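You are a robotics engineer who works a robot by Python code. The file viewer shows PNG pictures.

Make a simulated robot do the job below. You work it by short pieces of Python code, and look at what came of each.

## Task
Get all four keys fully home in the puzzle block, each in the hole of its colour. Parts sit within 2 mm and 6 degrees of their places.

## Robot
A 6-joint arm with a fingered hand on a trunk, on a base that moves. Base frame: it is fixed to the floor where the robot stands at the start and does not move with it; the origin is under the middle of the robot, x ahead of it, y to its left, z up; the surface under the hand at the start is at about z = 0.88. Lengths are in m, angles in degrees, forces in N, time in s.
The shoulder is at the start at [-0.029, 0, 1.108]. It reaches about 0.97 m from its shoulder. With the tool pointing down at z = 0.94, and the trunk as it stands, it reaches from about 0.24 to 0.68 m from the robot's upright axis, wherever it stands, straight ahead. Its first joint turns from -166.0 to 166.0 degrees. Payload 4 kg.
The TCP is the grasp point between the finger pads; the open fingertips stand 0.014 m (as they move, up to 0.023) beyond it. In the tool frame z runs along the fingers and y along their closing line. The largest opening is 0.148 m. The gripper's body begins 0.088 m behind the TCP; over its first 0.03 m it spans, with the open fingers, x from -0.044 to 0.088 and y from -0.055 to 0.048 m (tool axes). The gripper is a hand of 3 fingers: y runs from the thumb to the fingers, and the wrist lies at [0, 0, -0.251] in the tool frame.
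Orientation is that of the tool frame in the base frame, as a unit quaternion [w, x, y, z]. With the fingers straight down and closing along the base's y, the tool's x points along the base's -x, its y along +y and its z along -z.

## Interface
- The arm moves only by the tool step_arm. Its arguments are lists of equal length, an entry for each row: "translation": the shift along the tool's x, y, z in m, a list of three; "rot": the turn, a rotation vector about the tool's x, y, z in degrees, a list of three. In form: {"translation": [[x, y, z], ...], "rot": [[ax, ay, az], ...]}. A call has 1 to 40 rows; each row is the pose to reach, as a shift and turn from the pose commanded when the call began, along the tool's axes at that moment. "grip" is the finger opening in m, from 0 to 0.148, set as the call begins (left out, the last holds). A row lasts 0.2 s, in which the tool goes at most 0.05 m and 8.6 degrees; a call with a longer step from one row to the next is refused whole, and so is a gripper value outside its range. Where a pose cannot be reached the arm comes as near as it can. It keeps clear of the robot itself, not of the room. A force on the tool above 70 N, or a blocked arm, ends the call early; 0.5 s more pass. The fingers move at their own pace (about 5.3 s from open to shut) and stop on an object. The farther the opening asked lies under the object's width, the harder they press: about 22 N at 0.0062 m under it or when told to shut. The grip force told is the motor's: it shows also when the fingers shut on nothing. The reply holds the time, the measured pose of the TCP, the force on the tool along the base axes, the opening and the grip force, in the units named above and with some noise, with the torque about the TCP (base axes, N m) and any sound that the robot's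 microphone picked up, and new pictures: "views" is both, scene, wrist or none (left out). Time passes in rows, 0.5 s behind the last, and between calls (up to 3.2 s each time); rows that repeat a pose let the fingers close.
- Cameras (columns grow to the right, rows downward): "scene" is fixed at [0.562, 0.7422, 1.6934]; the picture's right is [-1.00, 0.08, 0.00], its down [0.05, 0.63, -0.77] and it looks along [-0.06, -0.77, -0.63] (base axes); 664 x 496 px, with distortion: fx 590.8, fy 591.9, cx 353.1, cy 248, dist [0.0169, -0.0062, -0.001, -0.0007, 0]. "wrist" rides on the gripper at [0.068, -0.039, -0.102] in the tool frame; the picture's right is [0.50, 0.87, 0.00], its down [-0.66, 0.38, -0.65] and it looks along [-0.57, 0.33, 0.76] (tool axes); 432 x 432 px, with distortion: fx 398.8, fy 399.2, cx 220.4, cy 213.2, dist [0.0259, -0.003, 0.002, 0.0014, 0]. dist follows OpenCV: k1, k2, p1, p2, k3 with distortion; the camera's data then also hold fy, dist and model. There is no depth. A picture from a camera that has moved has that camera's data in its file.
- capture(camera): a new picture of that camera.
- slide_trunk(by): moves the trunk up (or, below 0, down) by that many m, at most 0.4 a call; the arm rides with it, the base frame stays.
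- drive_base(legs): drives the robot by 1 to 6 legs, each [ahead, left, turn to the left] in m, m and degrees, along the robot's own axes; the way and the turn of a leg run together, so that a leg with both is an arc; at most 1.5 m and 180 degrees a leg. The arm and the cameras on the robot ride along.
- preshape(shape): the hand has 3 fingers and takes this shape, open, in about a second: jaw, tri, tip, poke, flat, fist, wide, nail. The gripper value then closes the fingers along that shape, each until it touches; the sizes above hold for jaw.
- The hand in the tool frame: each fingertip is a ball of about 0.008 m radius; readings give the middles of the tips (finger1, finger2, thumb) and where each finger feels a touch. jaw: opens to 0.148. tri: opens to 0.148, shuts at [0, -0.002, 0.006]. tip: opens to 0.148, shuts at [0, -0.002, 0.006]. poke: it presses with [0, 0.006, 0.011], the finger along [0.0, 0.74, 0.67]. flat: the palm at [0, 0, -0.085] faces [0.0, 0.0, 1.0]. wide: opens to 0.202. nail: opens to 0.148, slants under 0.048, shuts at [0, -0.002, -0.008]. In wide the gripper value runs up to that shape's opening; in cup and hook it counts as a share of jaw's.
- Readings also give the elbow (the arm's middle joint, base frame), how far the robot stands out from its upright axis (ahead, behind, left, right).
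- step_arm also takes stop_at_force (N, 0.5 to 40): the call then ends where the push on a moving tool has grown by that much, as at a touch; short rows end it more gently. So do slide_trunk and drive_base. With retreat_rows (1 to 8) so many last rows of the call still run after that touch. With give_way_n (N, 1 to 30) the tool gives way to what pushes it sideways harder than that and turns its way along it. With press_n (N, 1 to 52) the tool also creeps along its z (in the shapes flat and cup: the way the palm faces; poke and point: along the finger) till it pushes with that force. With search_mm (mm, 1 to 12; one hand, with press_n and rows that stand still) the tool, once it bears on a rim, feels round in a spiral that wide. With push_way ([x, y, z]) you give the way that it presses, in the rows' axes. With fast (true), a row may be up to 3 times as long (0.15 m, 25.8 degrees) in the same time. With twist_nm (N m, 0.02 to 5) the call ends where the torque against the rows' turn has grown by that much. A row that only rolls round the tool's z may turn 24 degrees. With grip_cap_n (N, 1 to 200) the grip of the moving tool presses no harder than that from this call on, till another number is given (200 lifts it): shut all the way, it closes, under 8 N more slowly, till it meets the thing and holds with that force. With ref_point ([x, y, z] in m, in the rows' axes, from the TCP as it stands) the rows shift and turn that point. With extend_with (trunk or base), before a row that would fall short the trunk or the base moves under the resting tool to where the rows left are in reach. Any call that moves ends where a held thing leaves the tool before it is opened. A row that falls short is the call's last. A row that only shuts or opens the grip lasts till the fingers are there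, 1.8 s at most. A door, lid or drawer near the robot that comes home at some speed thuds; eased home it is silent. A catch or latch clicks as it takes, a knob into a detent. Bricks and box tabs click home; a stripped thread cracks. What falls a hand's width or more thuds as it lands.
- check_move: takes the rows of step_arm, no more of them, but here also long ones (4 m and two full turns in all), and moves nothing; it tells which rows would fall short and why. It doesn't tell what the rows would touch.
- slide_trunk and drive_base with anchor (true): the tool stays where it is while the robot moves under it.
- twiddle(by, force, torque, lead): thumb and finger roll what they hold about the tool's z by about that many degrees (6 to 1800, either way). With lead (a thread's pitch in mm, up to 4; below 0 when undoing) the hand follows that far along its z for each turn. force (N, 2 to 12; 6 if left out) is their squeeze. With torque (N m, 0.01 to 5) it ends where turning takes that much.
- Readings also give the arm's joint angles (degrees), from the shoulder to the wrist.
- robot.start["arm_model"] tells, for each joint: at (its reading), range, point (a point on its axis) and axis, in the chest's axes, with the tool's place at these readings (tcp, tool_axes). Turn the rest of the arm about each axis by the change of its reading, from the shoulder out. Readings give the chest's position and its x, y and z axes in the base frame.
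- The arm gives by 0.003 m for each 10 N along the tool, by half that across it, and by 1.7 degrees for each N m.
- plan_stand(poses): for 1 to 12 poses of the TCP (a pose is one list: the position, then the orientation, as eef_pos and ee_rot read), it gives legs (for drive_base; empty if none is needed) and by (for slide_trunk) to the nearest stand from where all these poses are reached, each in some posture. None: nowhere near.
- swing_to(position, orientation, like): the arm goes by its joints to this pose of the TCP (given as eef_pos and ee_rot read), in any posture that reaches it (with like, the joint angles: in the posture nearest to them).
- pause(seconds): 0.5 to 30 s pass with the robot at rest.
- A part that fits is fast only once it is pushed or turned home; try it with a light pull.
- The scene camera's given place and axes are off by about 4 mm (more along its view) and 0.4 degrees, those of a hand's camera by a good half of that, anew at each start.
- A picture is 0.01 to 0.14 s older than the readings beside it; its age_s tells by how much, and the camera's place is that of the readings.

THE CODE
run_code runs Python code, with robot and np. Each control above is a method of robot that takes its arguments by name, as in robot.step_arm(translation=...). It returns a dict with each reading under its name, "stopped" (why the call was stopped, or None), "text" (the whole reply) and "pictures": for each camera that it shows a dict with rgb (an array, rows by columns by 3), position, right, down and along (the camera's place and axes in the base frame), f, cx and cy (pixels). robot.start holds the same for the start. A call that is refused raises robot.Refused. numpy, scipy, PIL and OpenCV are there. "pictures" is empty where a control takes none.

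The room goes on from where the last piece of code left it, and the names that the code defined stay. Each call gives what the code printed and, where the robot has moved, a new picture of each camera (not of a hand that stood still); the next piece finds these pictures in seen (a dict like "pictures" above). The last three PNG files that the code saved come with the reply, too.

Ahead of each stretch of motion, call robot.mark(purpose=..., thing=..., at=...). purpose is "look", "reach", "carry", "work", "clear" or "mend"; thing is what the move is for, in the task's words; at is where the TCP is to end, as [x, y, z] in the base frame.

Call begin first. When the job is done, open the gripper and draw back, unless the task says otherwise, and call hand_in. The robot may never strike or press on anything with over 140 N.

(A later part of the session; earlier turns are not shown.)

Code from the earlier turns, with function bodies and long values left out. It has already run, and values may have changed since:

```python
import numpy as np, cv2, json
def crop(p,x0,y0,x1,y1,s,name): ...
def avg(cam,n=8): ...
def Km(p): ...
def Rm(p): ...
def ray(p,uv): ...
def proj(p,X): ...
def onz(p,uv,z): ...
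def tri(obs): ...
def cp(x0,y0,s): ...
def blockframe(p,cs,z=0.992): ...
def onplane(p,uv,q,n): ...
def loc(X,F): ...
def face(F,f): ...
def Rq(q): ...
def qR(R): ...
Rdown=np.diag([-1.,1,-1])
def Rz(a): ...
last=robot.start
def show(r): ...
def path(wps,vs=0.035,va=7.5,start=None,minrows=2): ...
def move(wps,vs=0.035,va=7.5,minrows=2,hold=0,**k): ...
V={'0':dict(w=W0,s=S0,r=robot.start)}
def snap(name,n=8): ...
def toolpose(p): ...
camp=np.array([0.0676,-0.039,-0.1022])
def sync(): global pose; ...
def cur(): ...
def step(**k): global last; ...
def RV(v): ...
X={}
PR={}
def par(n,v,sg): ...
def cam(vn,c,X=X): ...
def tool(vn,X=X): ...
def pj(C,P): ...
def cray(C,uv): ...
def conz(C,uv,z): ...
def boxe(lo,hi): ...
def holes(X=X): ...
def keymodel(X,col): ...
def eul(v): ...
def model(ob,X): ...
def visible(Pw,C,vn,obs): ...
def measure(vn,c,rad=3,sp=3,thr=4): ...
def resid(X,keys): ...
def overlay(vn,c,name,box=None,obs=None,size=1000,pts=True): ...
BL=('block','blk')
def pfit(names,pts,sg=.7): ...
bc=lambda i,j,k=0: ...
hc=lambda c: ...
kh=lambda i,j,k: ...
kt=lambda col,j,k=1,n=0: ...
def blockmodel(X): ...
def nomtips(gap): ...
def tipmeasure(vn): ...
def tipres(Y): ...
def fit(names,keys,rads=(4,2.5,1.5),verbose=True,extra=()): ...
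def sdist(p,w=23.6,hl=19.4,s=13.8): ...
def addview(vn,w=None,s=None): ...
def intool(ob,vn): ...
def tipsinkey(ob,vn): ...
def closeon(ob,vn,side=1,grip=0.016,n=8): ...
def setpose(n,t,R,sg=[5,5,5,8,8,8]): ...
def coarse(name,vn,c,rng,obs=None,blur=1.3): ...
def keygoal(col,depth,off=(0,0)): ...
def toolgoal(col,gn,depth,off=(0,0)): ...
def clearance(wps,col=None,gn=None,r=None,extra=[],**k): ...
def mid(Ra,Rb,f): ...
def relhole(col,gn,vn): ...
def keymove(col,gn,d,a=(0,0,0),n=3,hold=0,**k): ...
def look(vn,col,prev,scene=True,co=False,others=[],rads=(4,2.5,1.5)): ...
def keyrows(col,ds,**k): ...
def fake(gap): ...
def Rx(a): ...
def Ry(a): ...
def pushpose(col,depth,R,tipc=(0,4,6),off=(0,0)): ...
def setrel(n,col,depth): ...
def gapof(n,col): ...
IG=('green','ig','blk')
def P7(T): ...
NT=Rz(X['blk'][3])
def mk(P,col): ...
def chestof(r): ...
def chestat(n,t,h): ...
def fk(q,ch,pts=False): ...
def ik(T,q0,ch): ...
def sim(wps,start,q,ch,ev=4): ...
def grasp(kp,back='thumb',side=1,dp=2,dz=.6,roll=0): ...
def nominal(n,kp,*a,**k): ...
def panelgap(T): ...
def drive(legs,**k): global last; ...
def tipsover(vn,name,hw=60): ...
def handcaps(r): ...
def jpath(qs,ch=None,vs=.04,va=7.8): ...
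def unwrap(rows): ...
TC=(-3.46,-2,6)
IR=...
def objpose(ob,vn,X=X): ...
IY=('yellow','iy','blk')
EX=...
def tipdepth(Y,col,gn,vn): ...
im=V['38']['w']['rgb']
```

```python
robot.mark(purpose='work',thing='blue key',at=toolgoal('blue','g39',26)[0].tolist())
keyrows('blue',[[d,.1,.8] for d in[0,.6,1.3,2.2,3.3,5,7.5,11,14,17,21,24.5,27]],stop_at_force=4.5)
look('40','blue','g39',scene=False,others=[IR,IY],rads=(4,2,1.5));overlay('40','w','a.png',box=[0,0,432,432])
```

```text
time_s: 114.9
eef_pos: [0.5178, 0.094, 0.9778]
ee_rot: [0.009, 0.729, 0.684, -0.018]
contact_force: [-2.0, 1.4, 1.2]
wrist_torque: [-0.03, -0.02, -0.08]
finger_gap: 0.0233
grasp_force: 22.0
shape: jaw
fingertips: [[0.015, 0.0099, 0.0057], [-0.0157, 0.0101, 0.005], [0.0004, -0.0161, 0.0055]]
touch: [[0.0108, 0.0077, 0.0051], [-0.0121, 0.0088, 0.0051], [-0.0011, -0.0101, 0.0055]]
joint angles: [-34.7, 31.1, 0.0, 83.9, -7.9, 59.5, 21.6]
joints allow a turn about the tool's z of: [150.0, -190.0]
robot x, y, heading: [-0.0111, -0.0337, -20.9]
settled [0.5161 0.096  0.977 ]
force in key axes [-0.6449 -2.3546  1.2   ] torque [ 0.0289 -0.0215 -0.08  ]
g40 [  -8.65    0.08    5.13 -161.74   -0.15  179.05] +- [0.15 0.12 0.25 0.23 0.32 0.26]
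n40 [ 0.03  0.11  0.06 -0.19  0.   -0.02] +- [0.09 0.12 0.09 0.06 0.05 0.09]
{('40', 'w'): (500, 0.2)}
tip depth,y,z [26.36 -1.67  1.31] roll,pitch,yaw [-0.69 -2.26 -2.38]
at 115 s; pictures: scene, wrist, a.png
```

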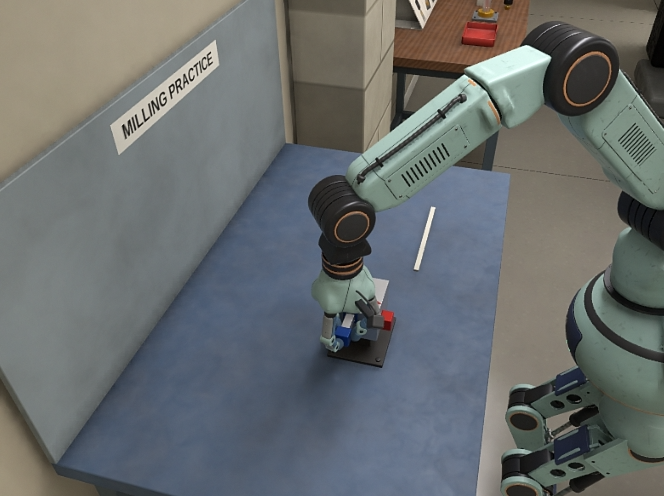

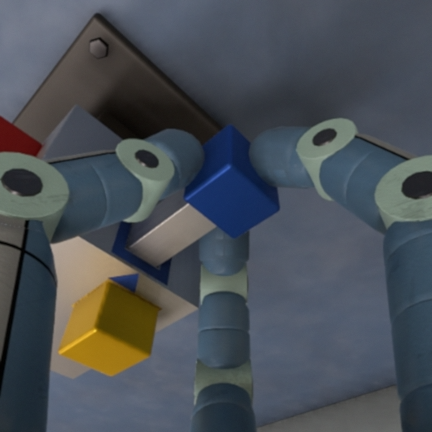

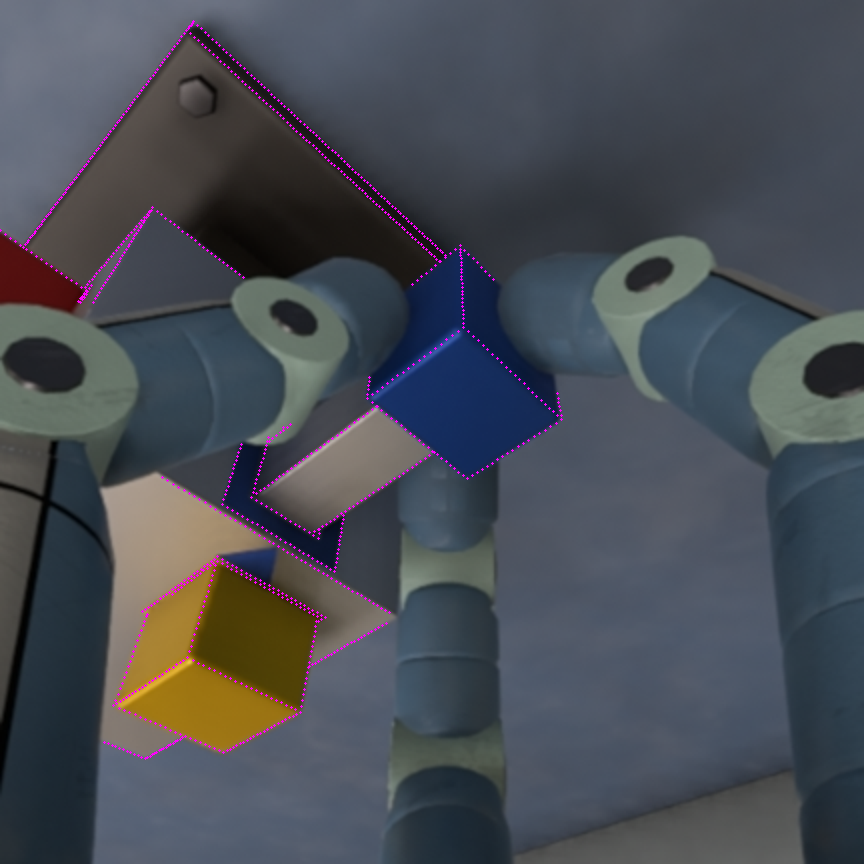

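```python
Rk=keygoal('blue',0)[1];Rp=Rk@Ry(-18)@Rz(30)@Rdown
A=pushpose('blue',26.3-12,Rp,TC,off=(0,-1));Bp=pushpose('blue',60,Rp,TC)
clearance([Bp],r=fake(0.0),start=A,extra=EX);qa_,ea=ik(A,last['joint angles'],chestof(last));print(qa_,ea);assert ea<.1
robot.mark(purpose='work',thing='blue key',at=Bp[0].tolist())
step(translation=[[0,0,0]],rot=[[0,0,0]],grip=0.044)
p,R=cur()
wps=[(p+Rk@[-.005,.0035,0],R),(p+Rk@[-.040,.004,0],mid(R,Rp,.25))];clearance(wps,extra=EX)
move(wps,vs=.011);snap('41')
move([(A[0]+[0,0,.0005],A[1])],va=4,grip=0.0);snap('42')
setrel('ib','blue',26.3);PR['ib']=(PR['ib'][0],np.array([1,6,1.5,2,3,2]));IB=('blue','ib','blk')
addview('41',[IB,BL,IY,IR]);addview('42',[IB,BL,IY,IR]);fit(['n41','n42'],[('41','w'),('42','w')],rads=(6,3),verbose=False);fit(['ib','n41','n42'],[('41','w'),('42','w')]);print(gapof('ib','blue'),tipsinkey(IB,'42'))
t,R=tool('42');print('tips rel hole axis',(t+R@TC-keygoal('blue',X['Lblue'][0])[0])@Rk)
overlay('41','w','a.png',box=[0,0,432,432]);overlay('42','w','b.png',box=[0,0,432,432])
```

```text
clear hand/key/table min [17.6 99.  81.3] at [0.88 0.   0.  ] end [17.6 99.  82.3]
[-42.5007  42.8336   0.      65.7305 -19.3817  78.3337  18.07  ] 0.0020083412197124365
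time_s: 116.2
eef_pos: [0.518, 0.0949, 0.9796]
ee_rot: [0.011, 0.729, 0.684, -0.017]
contact_force: [0.2, 0.0, 0.6]
mean force: [-0.57, 0.77, 0.19]
wrist_torque: [0.0, 0.02, 0.02]
finger_gap: 0.0435
grasp_force: 0.0
shape: jaw
fingertips: [[0.0254, 0.0149, 0.006], [-0.0263, 0.0144, 0.0059], [0.0001, -0.0304, 0.0058]]
joint angles: [-34.6, 31.1, 0.0, 83.9, -7.9, 59.5, 21.5]
joints allow a turn about the tool's z of: [150.0, -190.0]
robot x, y, heading: [-0.0111, -0.0337, -20.9]
settled [0.5167 0.0955 0.9771]
clear hand/key/table min [ 7.1 99.  80.6] at [0.   0.   0.86] end [46.9 99.  80.6]
time_s: 117.9
eef_pos: [0.5333, 0.1317, 0.9809]
ee_rot: [0.022, 0.705, 0.708, -0.048]
contact_force: [0.9, 0.5, 0.1]
wrist_torque: [0.02, 0.02, -0.02]
finger_gap: 0.0428
grasp_force: 0.0
shape: jaw
fingertips: [[0.0254, 0.0149, 0.006], [-0.0263, 0.0144, 0.0059], [0.0001, -0.0304, 0.0058]]
joint angles: [-39.1, 37.0, 0.0, 73.5, -11.0, 67.3, 22.9]
joints allow a turn about the tool's z of: [150.0, -190.0]
robot x, y, heading: [-0.0111, -0.0337, -20.9]
settled [0.5324 0.1322 0.9805]
time_s: 119.5
eef_pos: [0.5322, 0.1306, 0.9751]
ee_rot: [0.055, 0.634, 0.757, -0.145]
contact_force: [0.8, -0.2, 0.3]
wrist_torque: [0.01, -0.01, 0.01]
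finger_gap: 0.0001
grasp_force: 3.3
shape: jaw
fingertips: [[0.0078, 0.0046, 0.0065], [-0.0068, 0.0042, 0.0068], [-0.0003, -0.0062, 0.0069]]
joint angles: [-42.5, 43.1, 0.0, 65.2, -19.5, 78.5, 18.3]
joints allow a turn about the tool's z of: [150.0, -190.0]
robot x, y, heading: [-0.0111, -0.0337, -20.9]
settled [0.5314 0.1309 0.9755]
ib [ 10.2   77.62 -15.8  -91.59  -1.16  -0.24] +- [0.2  0.3  0.24 0.27 0.31 0.28]
n41 [ 1.11  0.72 -0.94  0.06 -0.25 -0.06] +- [0.2  0.23 0.14 0.11 0.06 0.13]
n42 [-0.03  0.55 -1.21 -0.24 -0.15  0.08] +- [0.18 0.28 0.2  0.11 0.07 0.12]
{('41', 'w'): (375, 0.25), ('42', 'w'): (143, 0.15)}
32.73956609831693 [[-53.4138  -2.      -4.6572]
 [-42.0286   5.19    -1.0396]
 [-41.7065  -8.748   -1.2204]]
tips rel hole axis [-74.6367   0.7384  -3.5335]
at 119 s; pictures: scene, wrist, a.png, b.png
```

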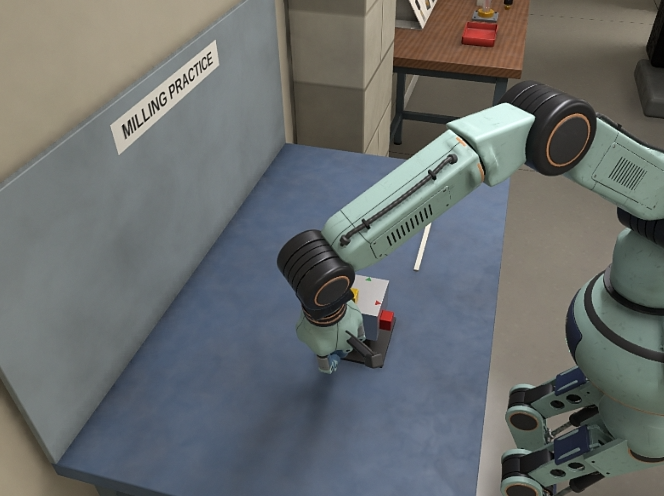

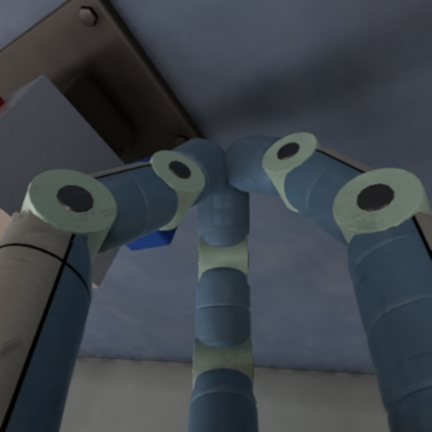

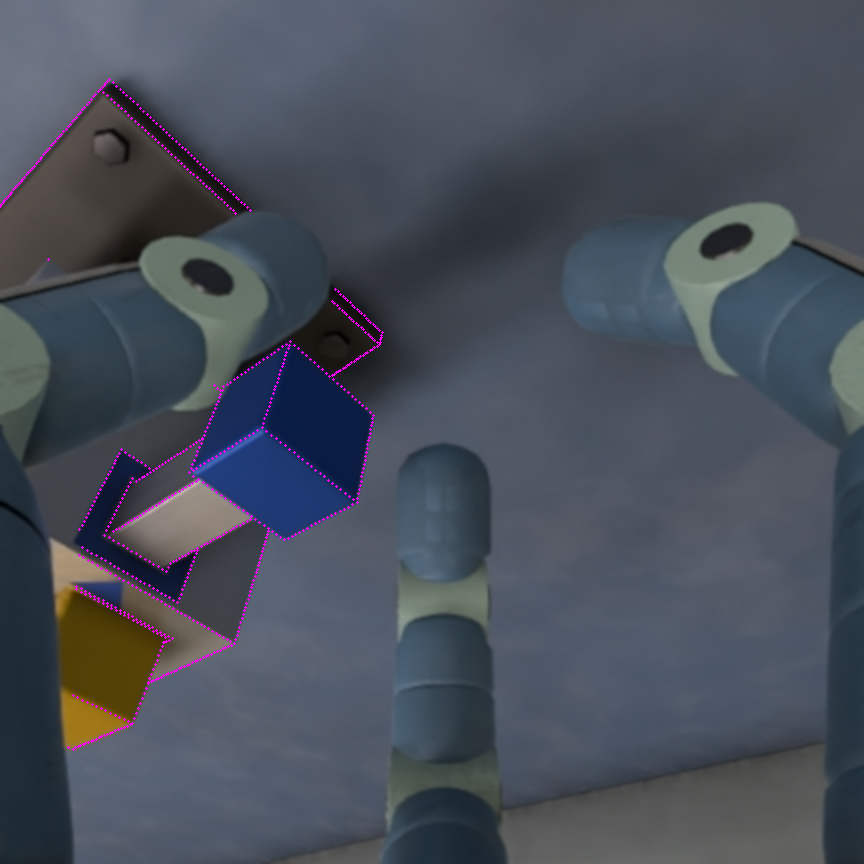

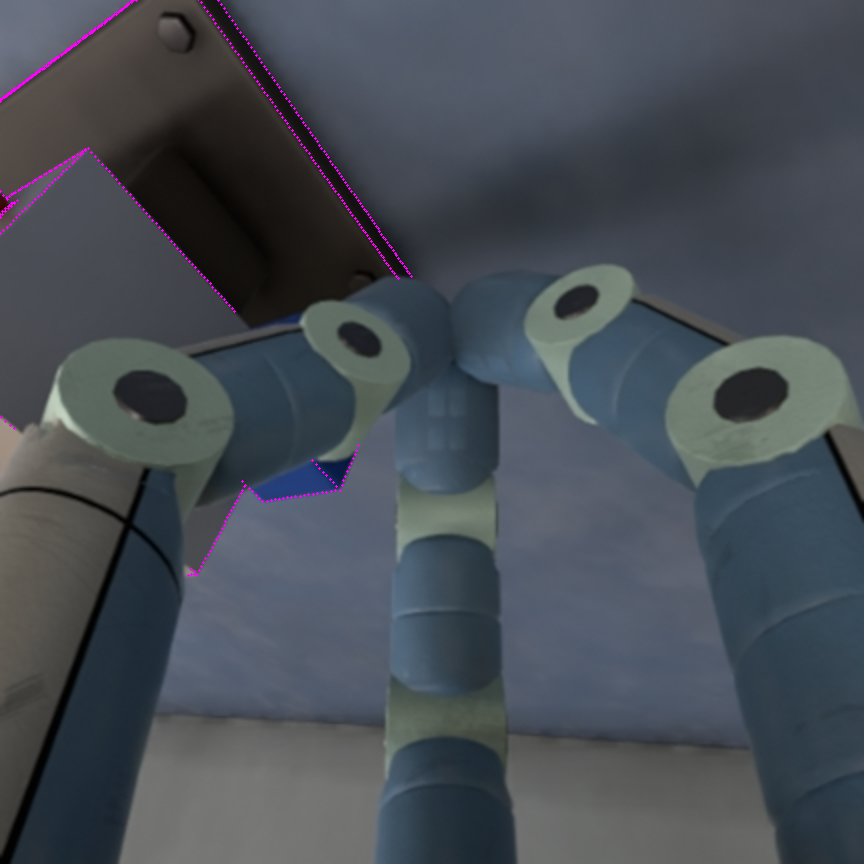

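```python
xs=[5,10,14,18,23,28,33,38,42,45,47.5,49.5,51,52.5,53.5,53.5]
keyrows('blue',[[x,np.interp(x,[0,12,15,32],[0,1.2,1.2,-.3]),np.interp(x,[0,12,15,32],[0,1.2,1.2,2.5])] for x in xs],stop_at_force=10)
snap('43');setrel('ib','blue',X['Lblue'][0]);addview('43',[IB,BL,IY,IR]);fit(['n43'],[('43','w')],rads=(6,3),verbose=False);fit(['ib','n43'],[('43','w')]);print(gapof('ib','blue'),tipsinkey(IB,'43'))
t,R=tool('43');print('tips rel hole axis',(t+R@TC-keygoal('blue',X['Lblue'][0])[0])@Rk)
overlay('43','w','a.png',box=[0,0,432,432])
```

```text
time_s: 123.0
eef_pos: [0.5154, 0.0844, 0.9796]
ee_rot: [0.051, 0.634, 0.758, -0.146]
contact_force: [1.9, 4.3, -0.7]
wrist_torque: [0.01, 0.03, 0.0]
finger_gap: 0.0001
grasp_force: 22.0
shape: jaw
fingertips: [[0.006, 0.0051, 0.0056], [-0.0037, 0.0056, 0.0055], [0.0, -0.0041, 0.0033]]
joint angles: [-38.9, 37.5, 0.0, 74.6, -19.8, 73.8, 16.1]
elbow: [0.2403, 0.0464, 1.3481]
joints allow a turn about the tool's z of: [150.0, -180.0]
trunk travel left (down, up): [-0.26, 0.057]
robot x, y, heading: [-0.0111, -0.0338, -20.9]
stands out: [0.509, 0.288, 0.437, 0.26]
chest position: [-0.0677, -0.0116, 1.1141]
chest axes: [[0.926, -0.3478, -0.1468], [0.3515, 0.9362, -0.0005], [0.1376, -0.0512, 0.9892]]
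stopped in row 15: the force on the tool changed by as much as was asked; the commanded pose now lies on the row's line, as far along as the tool got
settled [0.5164 0.0854 0.9775]
force in key axes [-4.6886  0.3414 -0.7   ] torque [-0.0316 -0.0007  0.    ]
ib [  9.18  44.64 -14.64 -90.29  -0.24   0.13] +- [0.18 0.23 0.24 0.42 0.38 0.41]
n43 [-1.33  0.79 -0.44  0.01 -0.15  0.13] +- [0.06 0.1  0.07 0.07 0.04 0.06]
{('43', 'w'): (337, 0.26)}
-0.24088426781256808 [[-38.2877   0.1625  -3.9335]
 [-26.7907   7.1793  -0.3293]
 [-26.747   -6.7636  -0.2936]]
tips rel hole axis [-26.5524   0.6816  -0.8318]
at 123 s; pictures: scene, wrist, a.png
```

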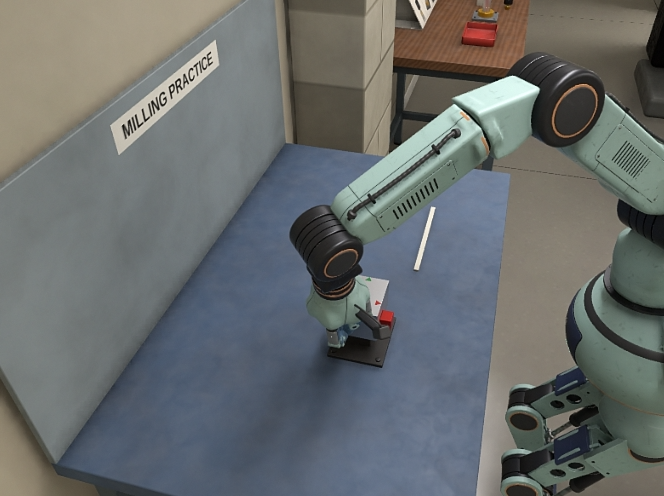

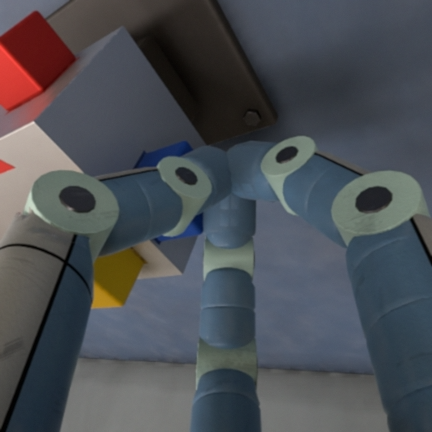

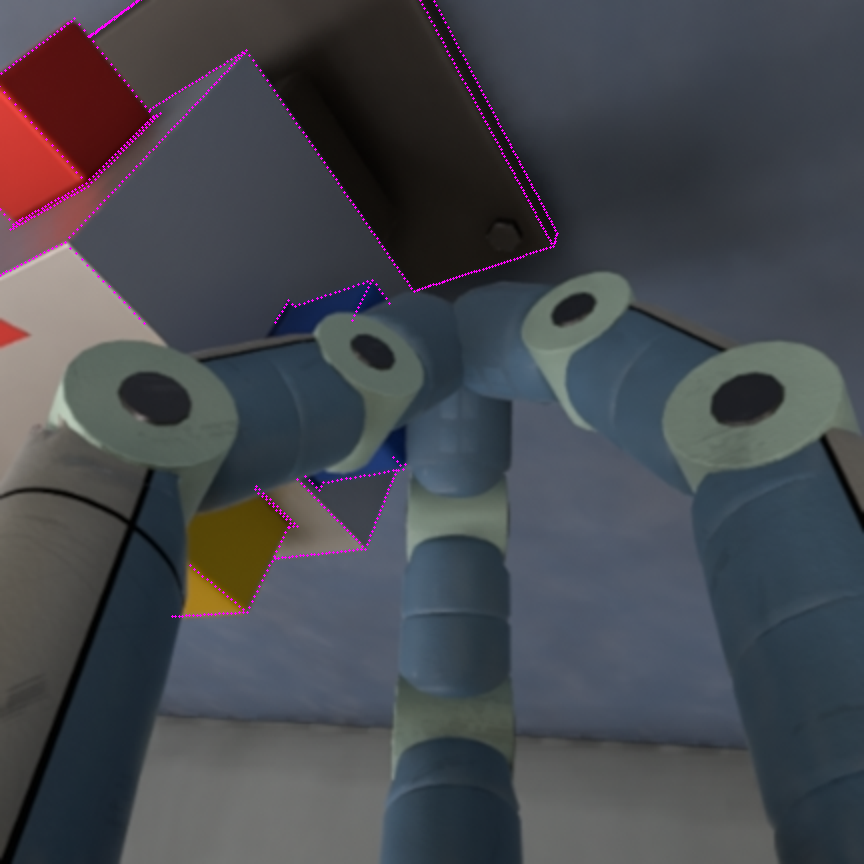

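```python
p,R=cur();Rf=Rz(-55)@Rdown;pf=NT@[.33,.16,1.12]
wps=[(p+Rk@[-.025,0,.004],R),(p+Rk@[-.035,-.025,.09],mid(R,Rf,.3)),(pf,Rf)]
c=clearance(wps,r=fake(0.0),extra=EX);c=clearance(wps[2:],r=fake(0.148),extra=EX,start=wps[1]);t=robot.check_move(**path(wps))['text'];print(t)
assert t.startswith('every') and c[0]>20
robot.mark(purpose='clear',thing='blue key',at=pf.tolist())
move(wps,vs=.014,va=4,grip=0.12);snap('44',12)
o=[IB,BL,IY,IR,IG];addview('44',o,o);coarse('n44','44','w',[4,4,3,0,0,0]);fit(['ib','iy','ir','ig','n44'],[('44','w'),('44','s')],rads=(3,2,1.5))
print({c:round(gapof(n,c),2) for n,c in[('ig','green'),('ir','red'),('iy','yellow'),('ib','blue')]})
overlay('44','w','a.png');crop(V['44']['s'],320,265,405,375,9,'b.png');crop(V['44']['w'],170,60,410,280,4,'c.png')
```

```text
clear hand/key/table min [20.3 99.  82. ] at [0. 0. 0.] end [135.6  99.  226.6]
clear hand/key/table min [ 65.9  99.  157.8] at [0.21 0.   0.  ] end [108.5  99.  226.6]
every row is in reach
fingertips at the last pose, as now bent (base frame): [[0.364, 0.048, 1.115], [0.371, 0.04, 1.115], [0.36, 0.038, 1.117]]
time_s: 127.9
eef_pos: [0.3653, 0.0397, 1.1212]
ee_rot: [0.0, 0.459, 0.888, -0.002]
contact_force: [-0.7, 0.2, 0.6]
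wrist_torque: [-0.01, -0.02, -0.01]
finger_gap: 0.1181
grasp_force: 0.1
shape: jaw
fingertips: [[0.0585, 0.0335, 0.0061], [-0.059, 0.0339, 0.0061], [0.0004, -0.0676, 0.0058]]
joint angles: [-32.5, -0.9, 0.0, 107.4, -5.2, 66.6, -21.5]
joints allow a turn about the tool's z of: [190.0, -150.0]
robot x, y, heading: [-0.0111, -0.0337, -20.9]
settled [0.3639 0.0385 1.1198]
coarse n44 [1.1 0.8 1. ]
ib [  8.66  44.9  -14.32 -89.96  -0.15   0.46] +- [0.21 0.17 0.24 0.45 0.44 0.42]
iy [15.58 21.99 -0.2   0.22 -0.27  0.17] +- [0.25 0.17 0.27 0.43 0.43 0.39]
ir [-37.68  14.9  -37.2    0.26  -0.1  -90.22] +- [0.19 0.15 0.27 0.41 0.38 0.39]
ig [ -2.6  -44.98 -44.01  89.9   -0.15  -0.4 ] +- [0.27 0.2  0.34 0.46 0.47 0.44]
n44 [ 1.96  0.25  0.26  0.2   0.15 -0.06] +- [0.4  0.42 0.31 0.09 0.1  0.12]
{('44', 'w'): (393, 0.14), ('44', 's'): (205, 0.1)}
{'green': np.float64(0.1), 'red': np.float64(0.36), 'yellow': np.float64(-0.2), 'blue': np.float64(0.02)}
at 128 s; pictures: scene, wrist, a.png, b.png, c.png
```

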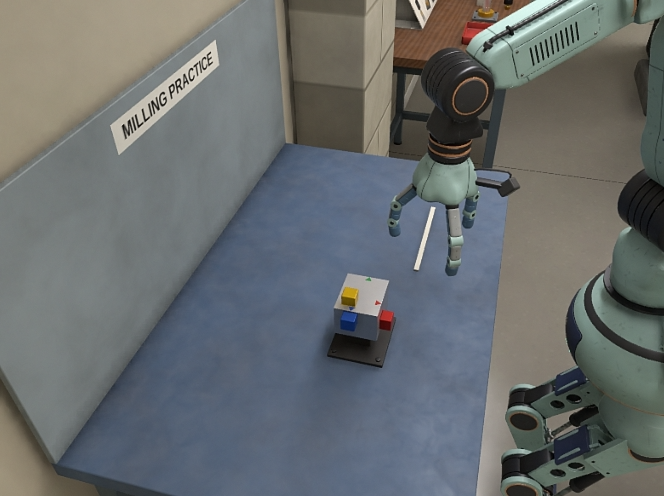

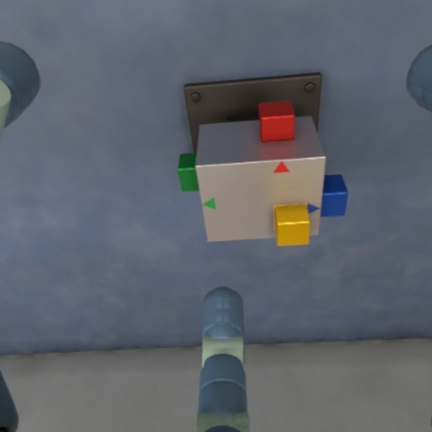

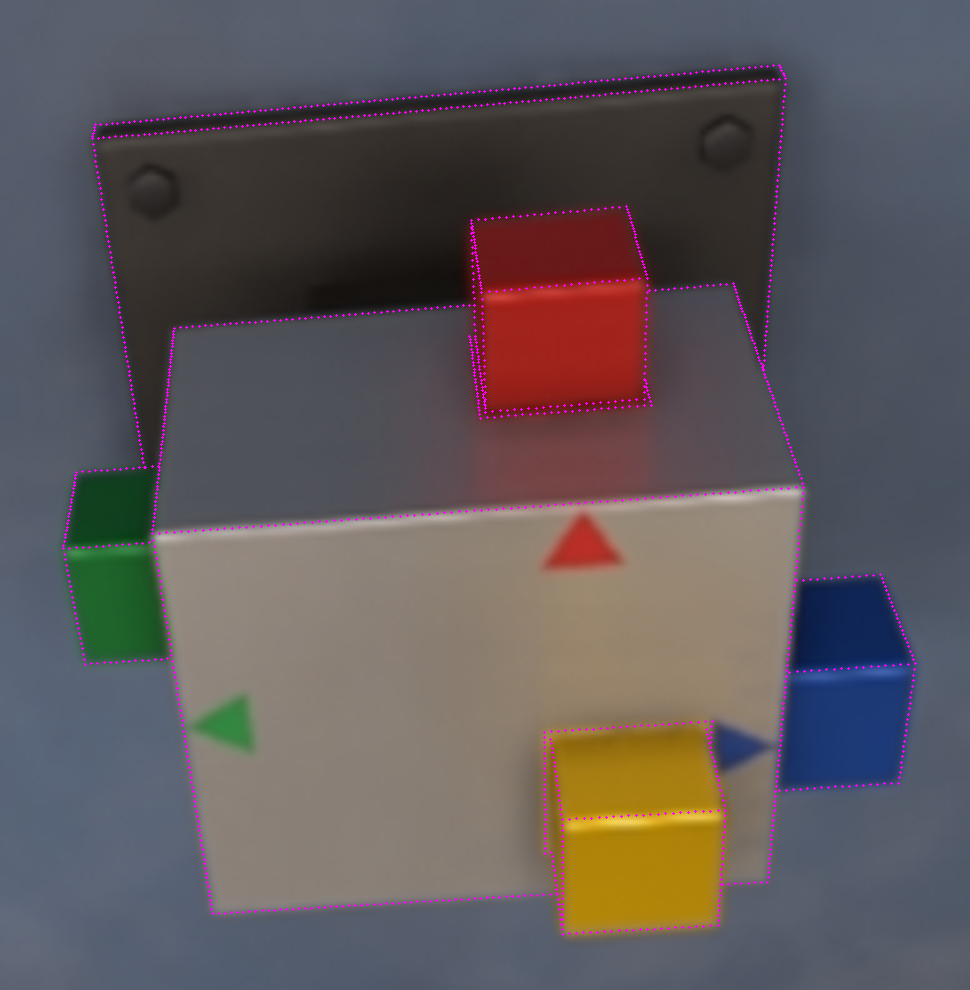

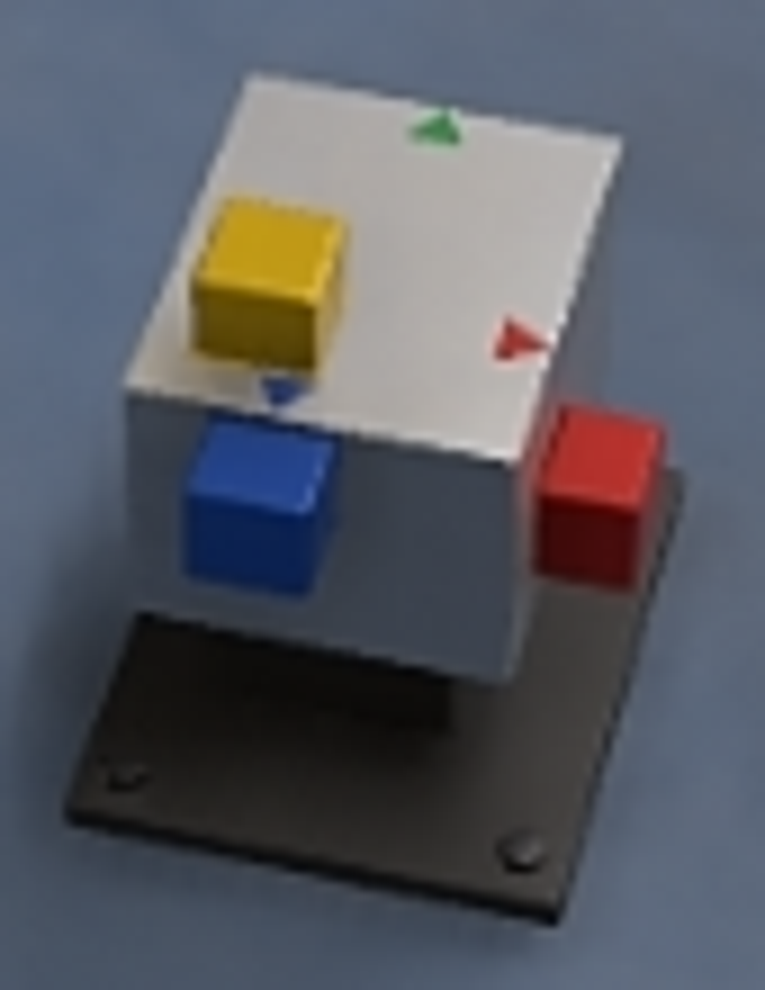

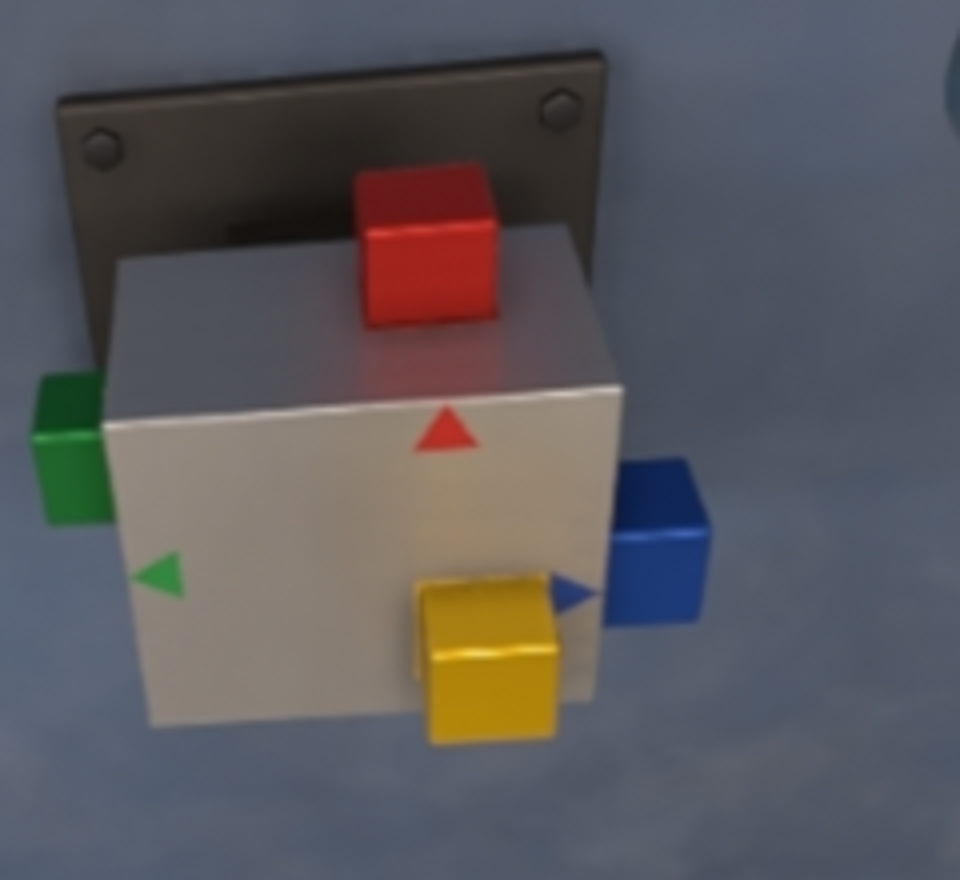

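Request:
hand_in()

```text
Handed in.
```

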